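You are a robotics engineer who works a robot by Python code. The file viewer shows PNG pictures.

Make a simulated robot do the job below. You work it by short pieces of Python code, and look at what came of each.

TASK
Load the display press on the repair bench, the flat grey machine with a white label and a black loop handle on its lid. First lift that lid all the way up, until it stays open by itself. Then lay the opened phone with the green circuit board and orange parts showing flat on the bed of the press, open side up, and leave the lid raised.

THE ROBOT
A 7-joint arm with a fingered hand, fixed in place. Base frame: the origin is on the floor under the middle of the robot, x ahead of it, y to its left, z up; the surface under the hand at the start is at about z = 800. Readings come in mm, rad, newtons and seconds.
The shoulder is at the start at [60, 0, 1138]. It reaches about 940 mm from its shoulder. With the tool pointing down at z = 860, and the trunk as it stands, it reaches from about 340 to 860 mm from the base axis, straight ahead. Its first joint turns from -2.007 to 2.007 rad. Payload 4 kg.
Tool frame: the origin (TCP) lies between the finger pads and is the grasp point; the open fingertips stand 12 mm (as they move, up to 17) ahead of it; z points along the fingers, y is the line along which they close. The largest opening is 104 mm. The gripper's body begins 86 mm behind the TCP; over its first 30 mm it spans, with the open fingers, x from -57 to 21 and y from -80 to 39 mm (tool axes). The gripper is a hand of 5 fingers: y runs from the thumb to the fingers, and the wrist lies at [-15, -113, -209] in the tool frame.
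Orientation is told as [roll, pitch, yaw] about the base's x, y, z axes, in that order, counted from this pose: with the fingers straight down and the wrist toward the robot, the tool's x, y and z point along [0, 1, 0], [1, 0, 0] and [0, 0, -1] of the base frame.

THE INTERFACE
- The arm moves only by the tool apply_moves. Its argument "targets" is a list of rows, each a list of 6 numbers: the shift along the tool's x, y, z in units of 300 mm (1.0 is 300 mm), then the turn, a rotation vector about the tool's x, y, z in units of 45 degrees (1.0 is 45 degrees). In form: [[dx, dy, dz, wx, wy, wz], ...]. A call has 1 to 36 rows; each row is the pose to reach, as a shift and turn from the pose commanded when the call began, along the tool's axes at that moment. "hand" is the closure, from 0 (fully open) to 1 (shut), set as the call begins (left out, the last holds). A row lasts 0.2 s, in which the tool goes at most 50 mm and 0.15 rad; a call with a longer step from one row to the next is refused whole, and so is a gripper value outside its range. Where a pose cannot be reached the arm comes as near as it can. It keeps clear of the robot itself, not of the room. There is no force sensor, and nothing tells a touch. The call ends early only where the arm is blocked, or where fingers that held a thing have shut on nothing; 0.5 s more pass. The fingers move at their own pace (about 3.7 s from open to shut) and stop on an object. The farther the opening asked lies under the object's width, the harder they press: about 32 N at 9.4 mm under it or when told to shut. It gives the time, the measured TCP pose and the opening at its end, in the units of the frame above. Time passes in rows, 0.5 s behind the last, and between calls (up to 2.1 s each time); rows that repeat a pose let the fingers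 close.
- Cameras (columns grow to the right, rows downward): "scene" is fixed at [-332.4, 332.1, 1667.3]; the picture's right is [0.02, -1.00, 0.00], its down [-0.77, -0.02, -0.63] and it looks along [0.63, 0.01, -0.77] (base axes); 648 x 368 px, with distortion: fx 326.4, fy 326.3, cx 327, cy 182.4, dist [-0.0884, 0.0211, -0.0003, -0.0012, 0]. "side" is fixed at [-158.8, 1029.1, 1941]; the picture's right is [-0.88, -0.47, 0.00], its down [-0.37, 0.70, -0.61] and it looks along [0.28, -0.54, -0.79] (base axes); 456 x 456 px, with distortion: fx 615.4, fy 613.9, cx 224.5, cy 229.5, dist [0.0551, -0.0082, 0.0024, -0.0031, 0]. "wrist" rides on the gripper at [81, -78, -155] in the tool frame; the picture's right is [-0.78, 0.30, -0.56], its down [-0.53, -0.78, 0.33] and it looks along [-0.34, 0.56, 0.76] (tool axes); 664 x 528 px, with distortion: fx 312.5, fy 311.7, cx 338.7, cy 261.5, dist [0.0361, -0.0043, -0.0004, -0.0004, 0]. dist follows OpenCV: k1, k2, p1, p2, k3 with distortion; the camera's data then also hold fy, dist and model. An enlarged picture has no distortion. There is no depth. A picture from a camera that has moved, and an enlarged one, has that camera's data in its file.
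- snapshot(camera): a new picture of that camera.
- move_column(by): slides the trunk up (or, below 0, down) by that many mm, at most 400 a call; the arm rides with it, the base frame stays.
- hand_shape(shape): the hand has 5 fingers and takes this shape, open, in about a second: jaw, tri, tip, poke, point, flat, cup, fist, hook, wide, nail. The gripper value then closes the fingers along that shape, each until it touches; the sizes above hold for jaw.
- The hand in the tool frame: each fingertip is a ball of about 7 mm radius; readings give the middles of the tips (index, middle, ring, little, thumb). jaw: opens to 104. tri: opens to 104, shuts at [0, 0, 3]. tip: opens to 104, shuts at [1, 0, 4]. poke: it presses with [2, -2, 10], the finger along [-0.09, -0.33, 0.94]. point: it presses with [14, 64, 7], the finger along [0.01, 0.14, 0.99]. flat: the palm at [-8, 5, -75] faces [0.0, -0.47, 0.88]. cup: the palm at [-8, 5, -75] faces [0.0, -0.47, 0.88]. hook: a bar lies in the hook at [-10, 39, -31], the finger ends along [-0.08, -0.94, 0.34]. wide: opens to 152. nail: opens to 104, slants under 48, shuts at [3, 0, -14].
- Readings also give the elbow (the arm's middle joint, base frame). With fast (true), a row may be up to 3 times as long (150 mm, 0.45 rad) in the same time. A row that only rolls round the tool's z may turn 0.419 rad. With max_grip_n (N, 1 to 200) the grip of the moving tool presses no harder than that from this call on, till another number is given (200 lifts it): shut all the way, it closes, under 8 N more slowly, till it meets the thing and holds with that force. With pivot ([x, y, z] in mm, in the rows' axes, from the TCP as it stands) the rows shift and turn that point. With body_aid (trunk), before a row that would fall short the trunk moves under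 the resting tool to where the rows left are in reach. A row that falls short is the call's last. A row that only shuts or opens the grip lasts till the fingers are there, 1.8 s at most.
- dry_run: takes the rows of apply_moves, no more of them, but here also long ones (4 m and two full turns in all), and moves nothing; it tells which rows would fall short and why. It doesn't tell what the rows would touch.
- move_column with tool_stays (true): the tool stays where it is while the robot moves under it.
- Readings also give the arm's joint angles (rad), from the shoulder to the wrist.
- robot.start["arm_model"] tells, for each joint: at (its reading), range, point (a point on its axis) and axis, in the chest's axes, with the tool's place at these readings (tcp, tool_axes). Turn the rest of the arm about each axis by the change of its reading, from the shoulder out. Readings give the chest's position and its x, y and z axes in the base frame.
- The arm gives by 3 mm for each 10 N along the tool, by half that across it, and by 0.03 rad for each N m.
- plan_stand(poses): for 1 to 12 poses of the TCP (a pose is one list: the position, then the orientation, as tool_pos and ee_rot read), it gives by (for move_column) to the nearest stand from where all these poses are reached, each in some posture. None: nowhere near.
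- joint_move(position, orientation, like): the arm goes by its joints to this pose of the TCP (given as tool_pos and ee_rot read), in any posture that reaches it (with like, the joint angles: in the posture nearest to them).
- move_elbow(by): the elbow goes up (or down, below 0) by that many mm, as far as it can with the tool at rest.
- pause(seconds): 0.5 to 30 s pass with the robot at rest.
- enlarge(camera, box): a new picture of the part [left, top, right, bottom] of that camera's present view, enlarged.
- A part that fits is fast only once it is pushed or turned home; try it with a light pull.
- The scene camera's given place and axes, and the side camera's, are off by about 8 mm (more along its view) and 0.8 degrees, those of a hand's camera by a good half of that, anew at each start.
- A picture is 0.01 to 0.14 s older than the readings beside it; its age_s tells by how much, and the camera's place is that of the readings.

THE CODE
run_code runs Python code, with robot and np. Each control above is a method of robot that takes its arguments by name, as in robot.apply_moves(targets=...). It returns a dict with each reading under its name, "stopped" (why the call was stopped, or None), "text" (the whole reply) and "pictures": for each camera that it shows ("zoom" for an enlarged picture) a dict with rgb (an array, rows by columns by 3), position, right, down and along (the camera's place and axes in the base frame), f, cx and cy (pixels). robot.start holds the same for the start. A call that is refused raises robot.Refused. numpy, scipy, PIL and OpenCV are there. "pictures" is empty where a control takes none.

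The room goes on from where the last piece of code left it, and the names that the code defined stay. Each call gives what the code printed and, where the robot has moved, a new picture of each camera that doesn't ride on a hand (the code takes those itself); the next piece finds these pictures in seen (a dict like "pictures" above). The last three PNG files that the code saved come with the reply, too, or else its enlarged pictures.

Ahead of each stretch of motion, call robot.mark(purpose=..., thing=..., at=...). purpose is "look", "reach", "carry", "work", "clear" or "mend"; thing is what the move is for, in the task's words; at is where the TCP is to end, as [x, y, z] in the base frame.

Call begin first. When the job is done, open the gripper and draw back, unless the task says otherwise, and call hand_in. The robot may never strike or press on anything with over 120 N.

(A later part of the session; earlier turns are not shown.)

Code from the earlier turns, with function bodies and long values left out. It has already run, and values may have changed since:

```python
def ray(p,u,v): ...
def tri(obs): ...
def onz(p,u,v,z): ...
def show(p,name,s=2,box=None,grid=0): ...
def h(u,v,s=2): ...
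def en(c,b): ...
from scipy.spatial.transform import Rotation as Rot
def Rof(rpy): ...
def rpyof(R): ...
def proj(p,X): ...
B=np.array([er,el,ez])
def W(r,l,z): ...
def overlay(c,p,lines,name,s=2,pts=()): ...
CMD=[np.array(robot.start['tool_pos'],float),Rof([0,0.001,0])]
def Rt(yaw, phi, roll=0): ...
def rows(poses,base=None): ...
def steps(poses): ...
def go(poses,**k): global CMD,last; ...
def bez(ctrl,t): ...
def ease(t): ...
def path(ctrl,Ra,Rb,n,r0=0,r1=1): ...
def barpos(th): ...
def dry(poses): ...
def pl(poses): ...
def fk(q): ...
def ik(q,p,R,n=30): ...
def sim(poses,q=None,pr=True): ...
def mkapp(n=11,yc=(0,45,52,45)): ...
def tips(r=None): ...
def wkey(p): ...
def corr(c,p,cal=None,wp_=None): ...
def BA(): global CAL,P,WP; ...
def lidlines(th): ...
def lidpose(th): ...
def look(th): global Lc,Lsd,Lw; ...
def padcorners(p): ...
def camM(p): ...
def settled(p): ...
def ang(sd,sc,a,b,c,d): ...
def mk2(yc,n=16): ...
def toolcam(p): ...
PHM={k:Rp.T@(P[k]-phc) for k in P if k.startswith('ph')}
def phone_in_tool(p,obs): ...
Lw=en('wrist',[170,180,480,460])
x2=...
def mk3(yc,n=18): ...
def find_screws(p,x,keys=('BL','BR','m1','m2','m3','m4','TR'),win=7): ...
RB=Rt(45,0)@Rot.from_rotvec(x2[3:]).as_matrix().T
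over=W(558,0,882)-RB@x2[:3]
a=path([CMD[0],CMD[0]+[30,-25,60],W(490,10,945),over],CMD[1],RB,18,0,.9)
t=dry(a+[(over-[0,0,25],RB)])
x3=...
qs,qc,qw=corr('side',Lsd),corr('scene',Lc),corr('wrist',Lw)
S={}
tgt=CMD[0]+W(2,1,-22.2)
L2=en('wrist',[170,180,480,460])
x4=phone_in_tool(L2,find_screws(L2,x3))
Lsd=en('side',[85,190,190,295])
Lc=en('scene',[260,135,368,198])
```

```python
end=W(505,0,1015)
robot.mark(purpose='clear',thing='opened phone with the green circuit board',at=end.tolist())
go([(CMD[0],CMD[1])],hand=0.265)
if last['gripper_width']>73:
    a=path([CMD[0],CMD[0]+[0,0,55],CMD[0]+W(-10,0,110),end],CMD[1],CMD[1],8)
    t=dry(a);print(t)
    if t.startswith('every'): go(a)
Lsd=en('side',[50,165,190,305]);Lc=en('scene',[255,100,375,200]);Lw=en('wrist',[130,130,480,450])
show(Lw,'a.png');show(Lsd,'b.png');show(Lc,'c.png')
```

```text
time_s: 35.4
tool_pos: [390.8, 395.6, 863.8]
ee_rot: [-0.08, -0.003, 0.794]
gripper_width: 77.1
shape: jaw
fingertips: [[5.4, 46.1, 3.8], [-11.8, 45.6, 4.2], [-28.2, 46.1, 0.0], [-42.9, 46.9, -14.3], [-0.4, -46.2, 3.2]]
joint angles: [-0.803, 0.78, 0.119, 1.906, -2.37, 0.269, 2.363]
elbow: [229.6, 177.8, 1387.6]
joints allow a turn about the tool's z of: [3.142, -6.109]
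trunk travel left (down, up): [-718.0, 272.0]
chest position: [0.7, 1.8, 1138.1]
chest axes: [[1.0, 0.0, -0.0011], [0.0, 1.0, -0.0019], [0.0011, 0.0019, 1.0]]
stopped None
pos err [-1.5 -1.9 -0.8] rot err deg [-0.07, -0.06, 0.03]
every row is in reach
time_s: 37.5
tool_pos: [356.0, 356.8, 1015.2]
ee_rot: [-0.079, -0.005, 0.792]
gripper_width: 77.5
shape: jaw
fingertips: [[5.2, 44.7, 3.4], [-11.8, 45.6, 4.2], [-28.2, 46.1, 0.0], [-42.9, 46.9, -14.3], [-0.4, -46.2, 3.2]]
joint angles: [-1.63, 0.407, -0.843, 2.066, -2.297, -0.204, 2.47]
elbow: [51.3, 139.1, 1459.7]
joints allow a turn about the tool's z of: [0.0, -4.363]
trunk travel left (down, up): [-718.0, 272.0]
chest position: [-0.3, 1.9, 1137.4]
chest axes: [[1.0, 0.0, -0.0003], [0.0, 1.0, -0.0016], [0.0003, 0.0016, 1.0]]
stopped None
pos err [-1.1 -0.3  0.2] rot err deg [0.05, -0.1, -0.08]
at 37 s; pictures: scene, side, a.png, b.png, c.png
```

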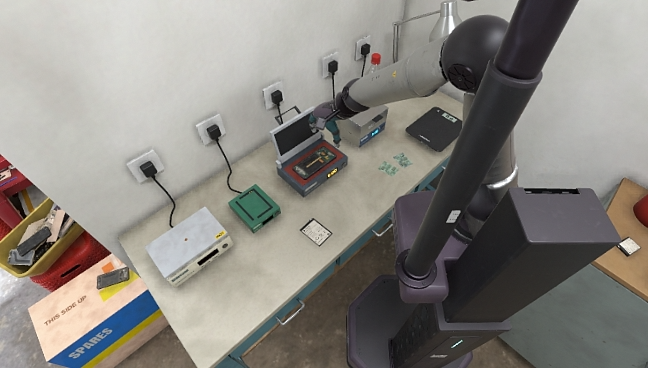

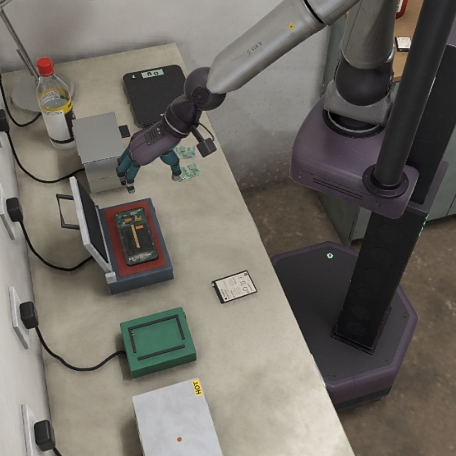

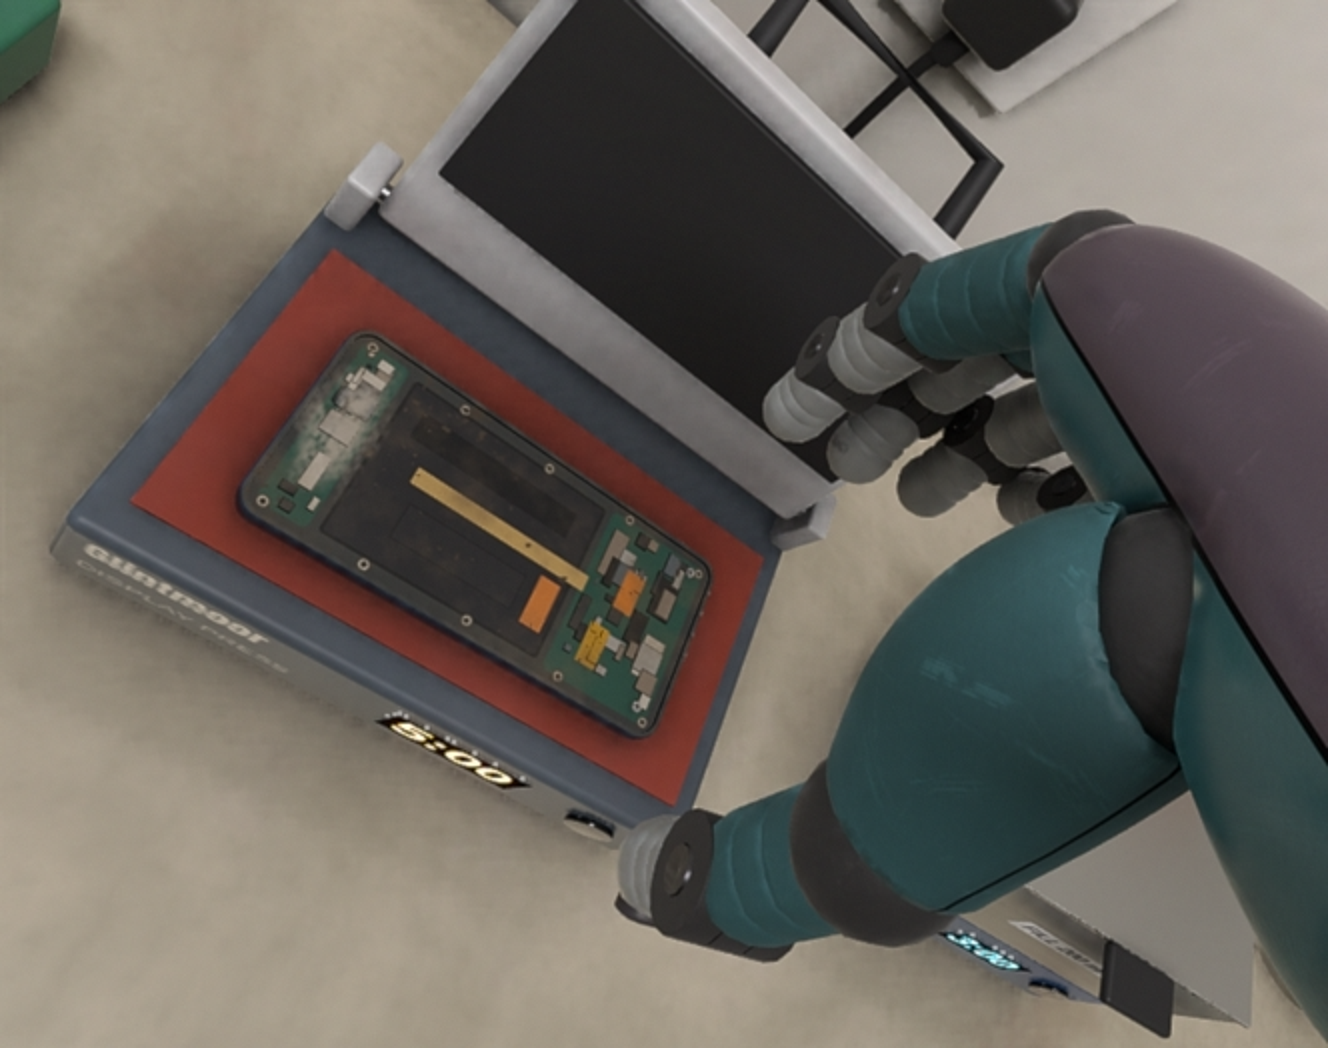

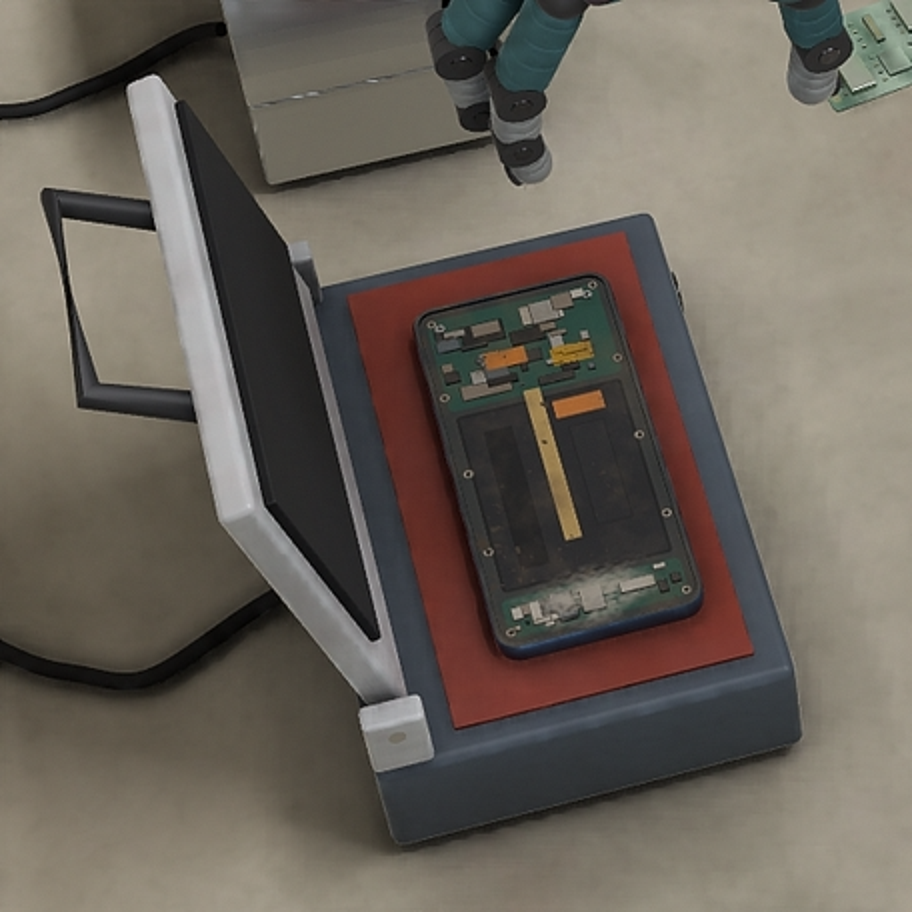

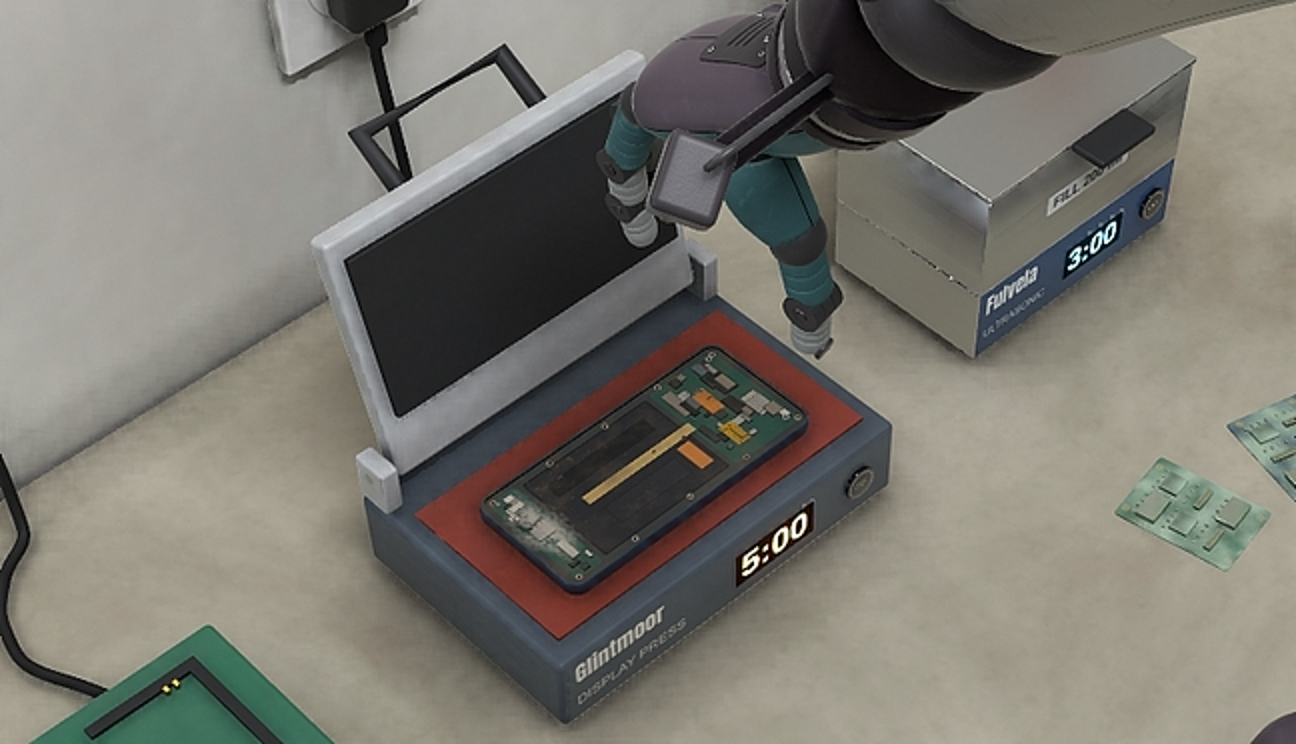

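```python
qs,qc=corr('side',Lsd),corr('scene',Lc)
for k,(a_,b_) in dict(BL=((511.5,632.5),(494,503)),BR=((686,589),(579,577)),TL=((431,325),(712,355)),TR=((592,285),(798,417))).items():
    print(k,B@tri([(qs,*h(*a_)),(qc,*h(*b_))])[0])
ang(Lsd,Lc,(275,503),(348,262),(381,637),(398,417))
```

```text
BL [587.1  68.6 860.1]
BR [528.4  68.8 859.8]
TL [586.9 -66.9 859.7]
TR [529.6 -67.8 859.9]
[648.1  84.7 977.6] [627.8  85.6 898.6] edge angle 104.38321298388703 polar 99.5540294319172
at 37 s; pictures: none, as the robot has not moved
```

Request:
hand_in()

```text
Handed in.
```

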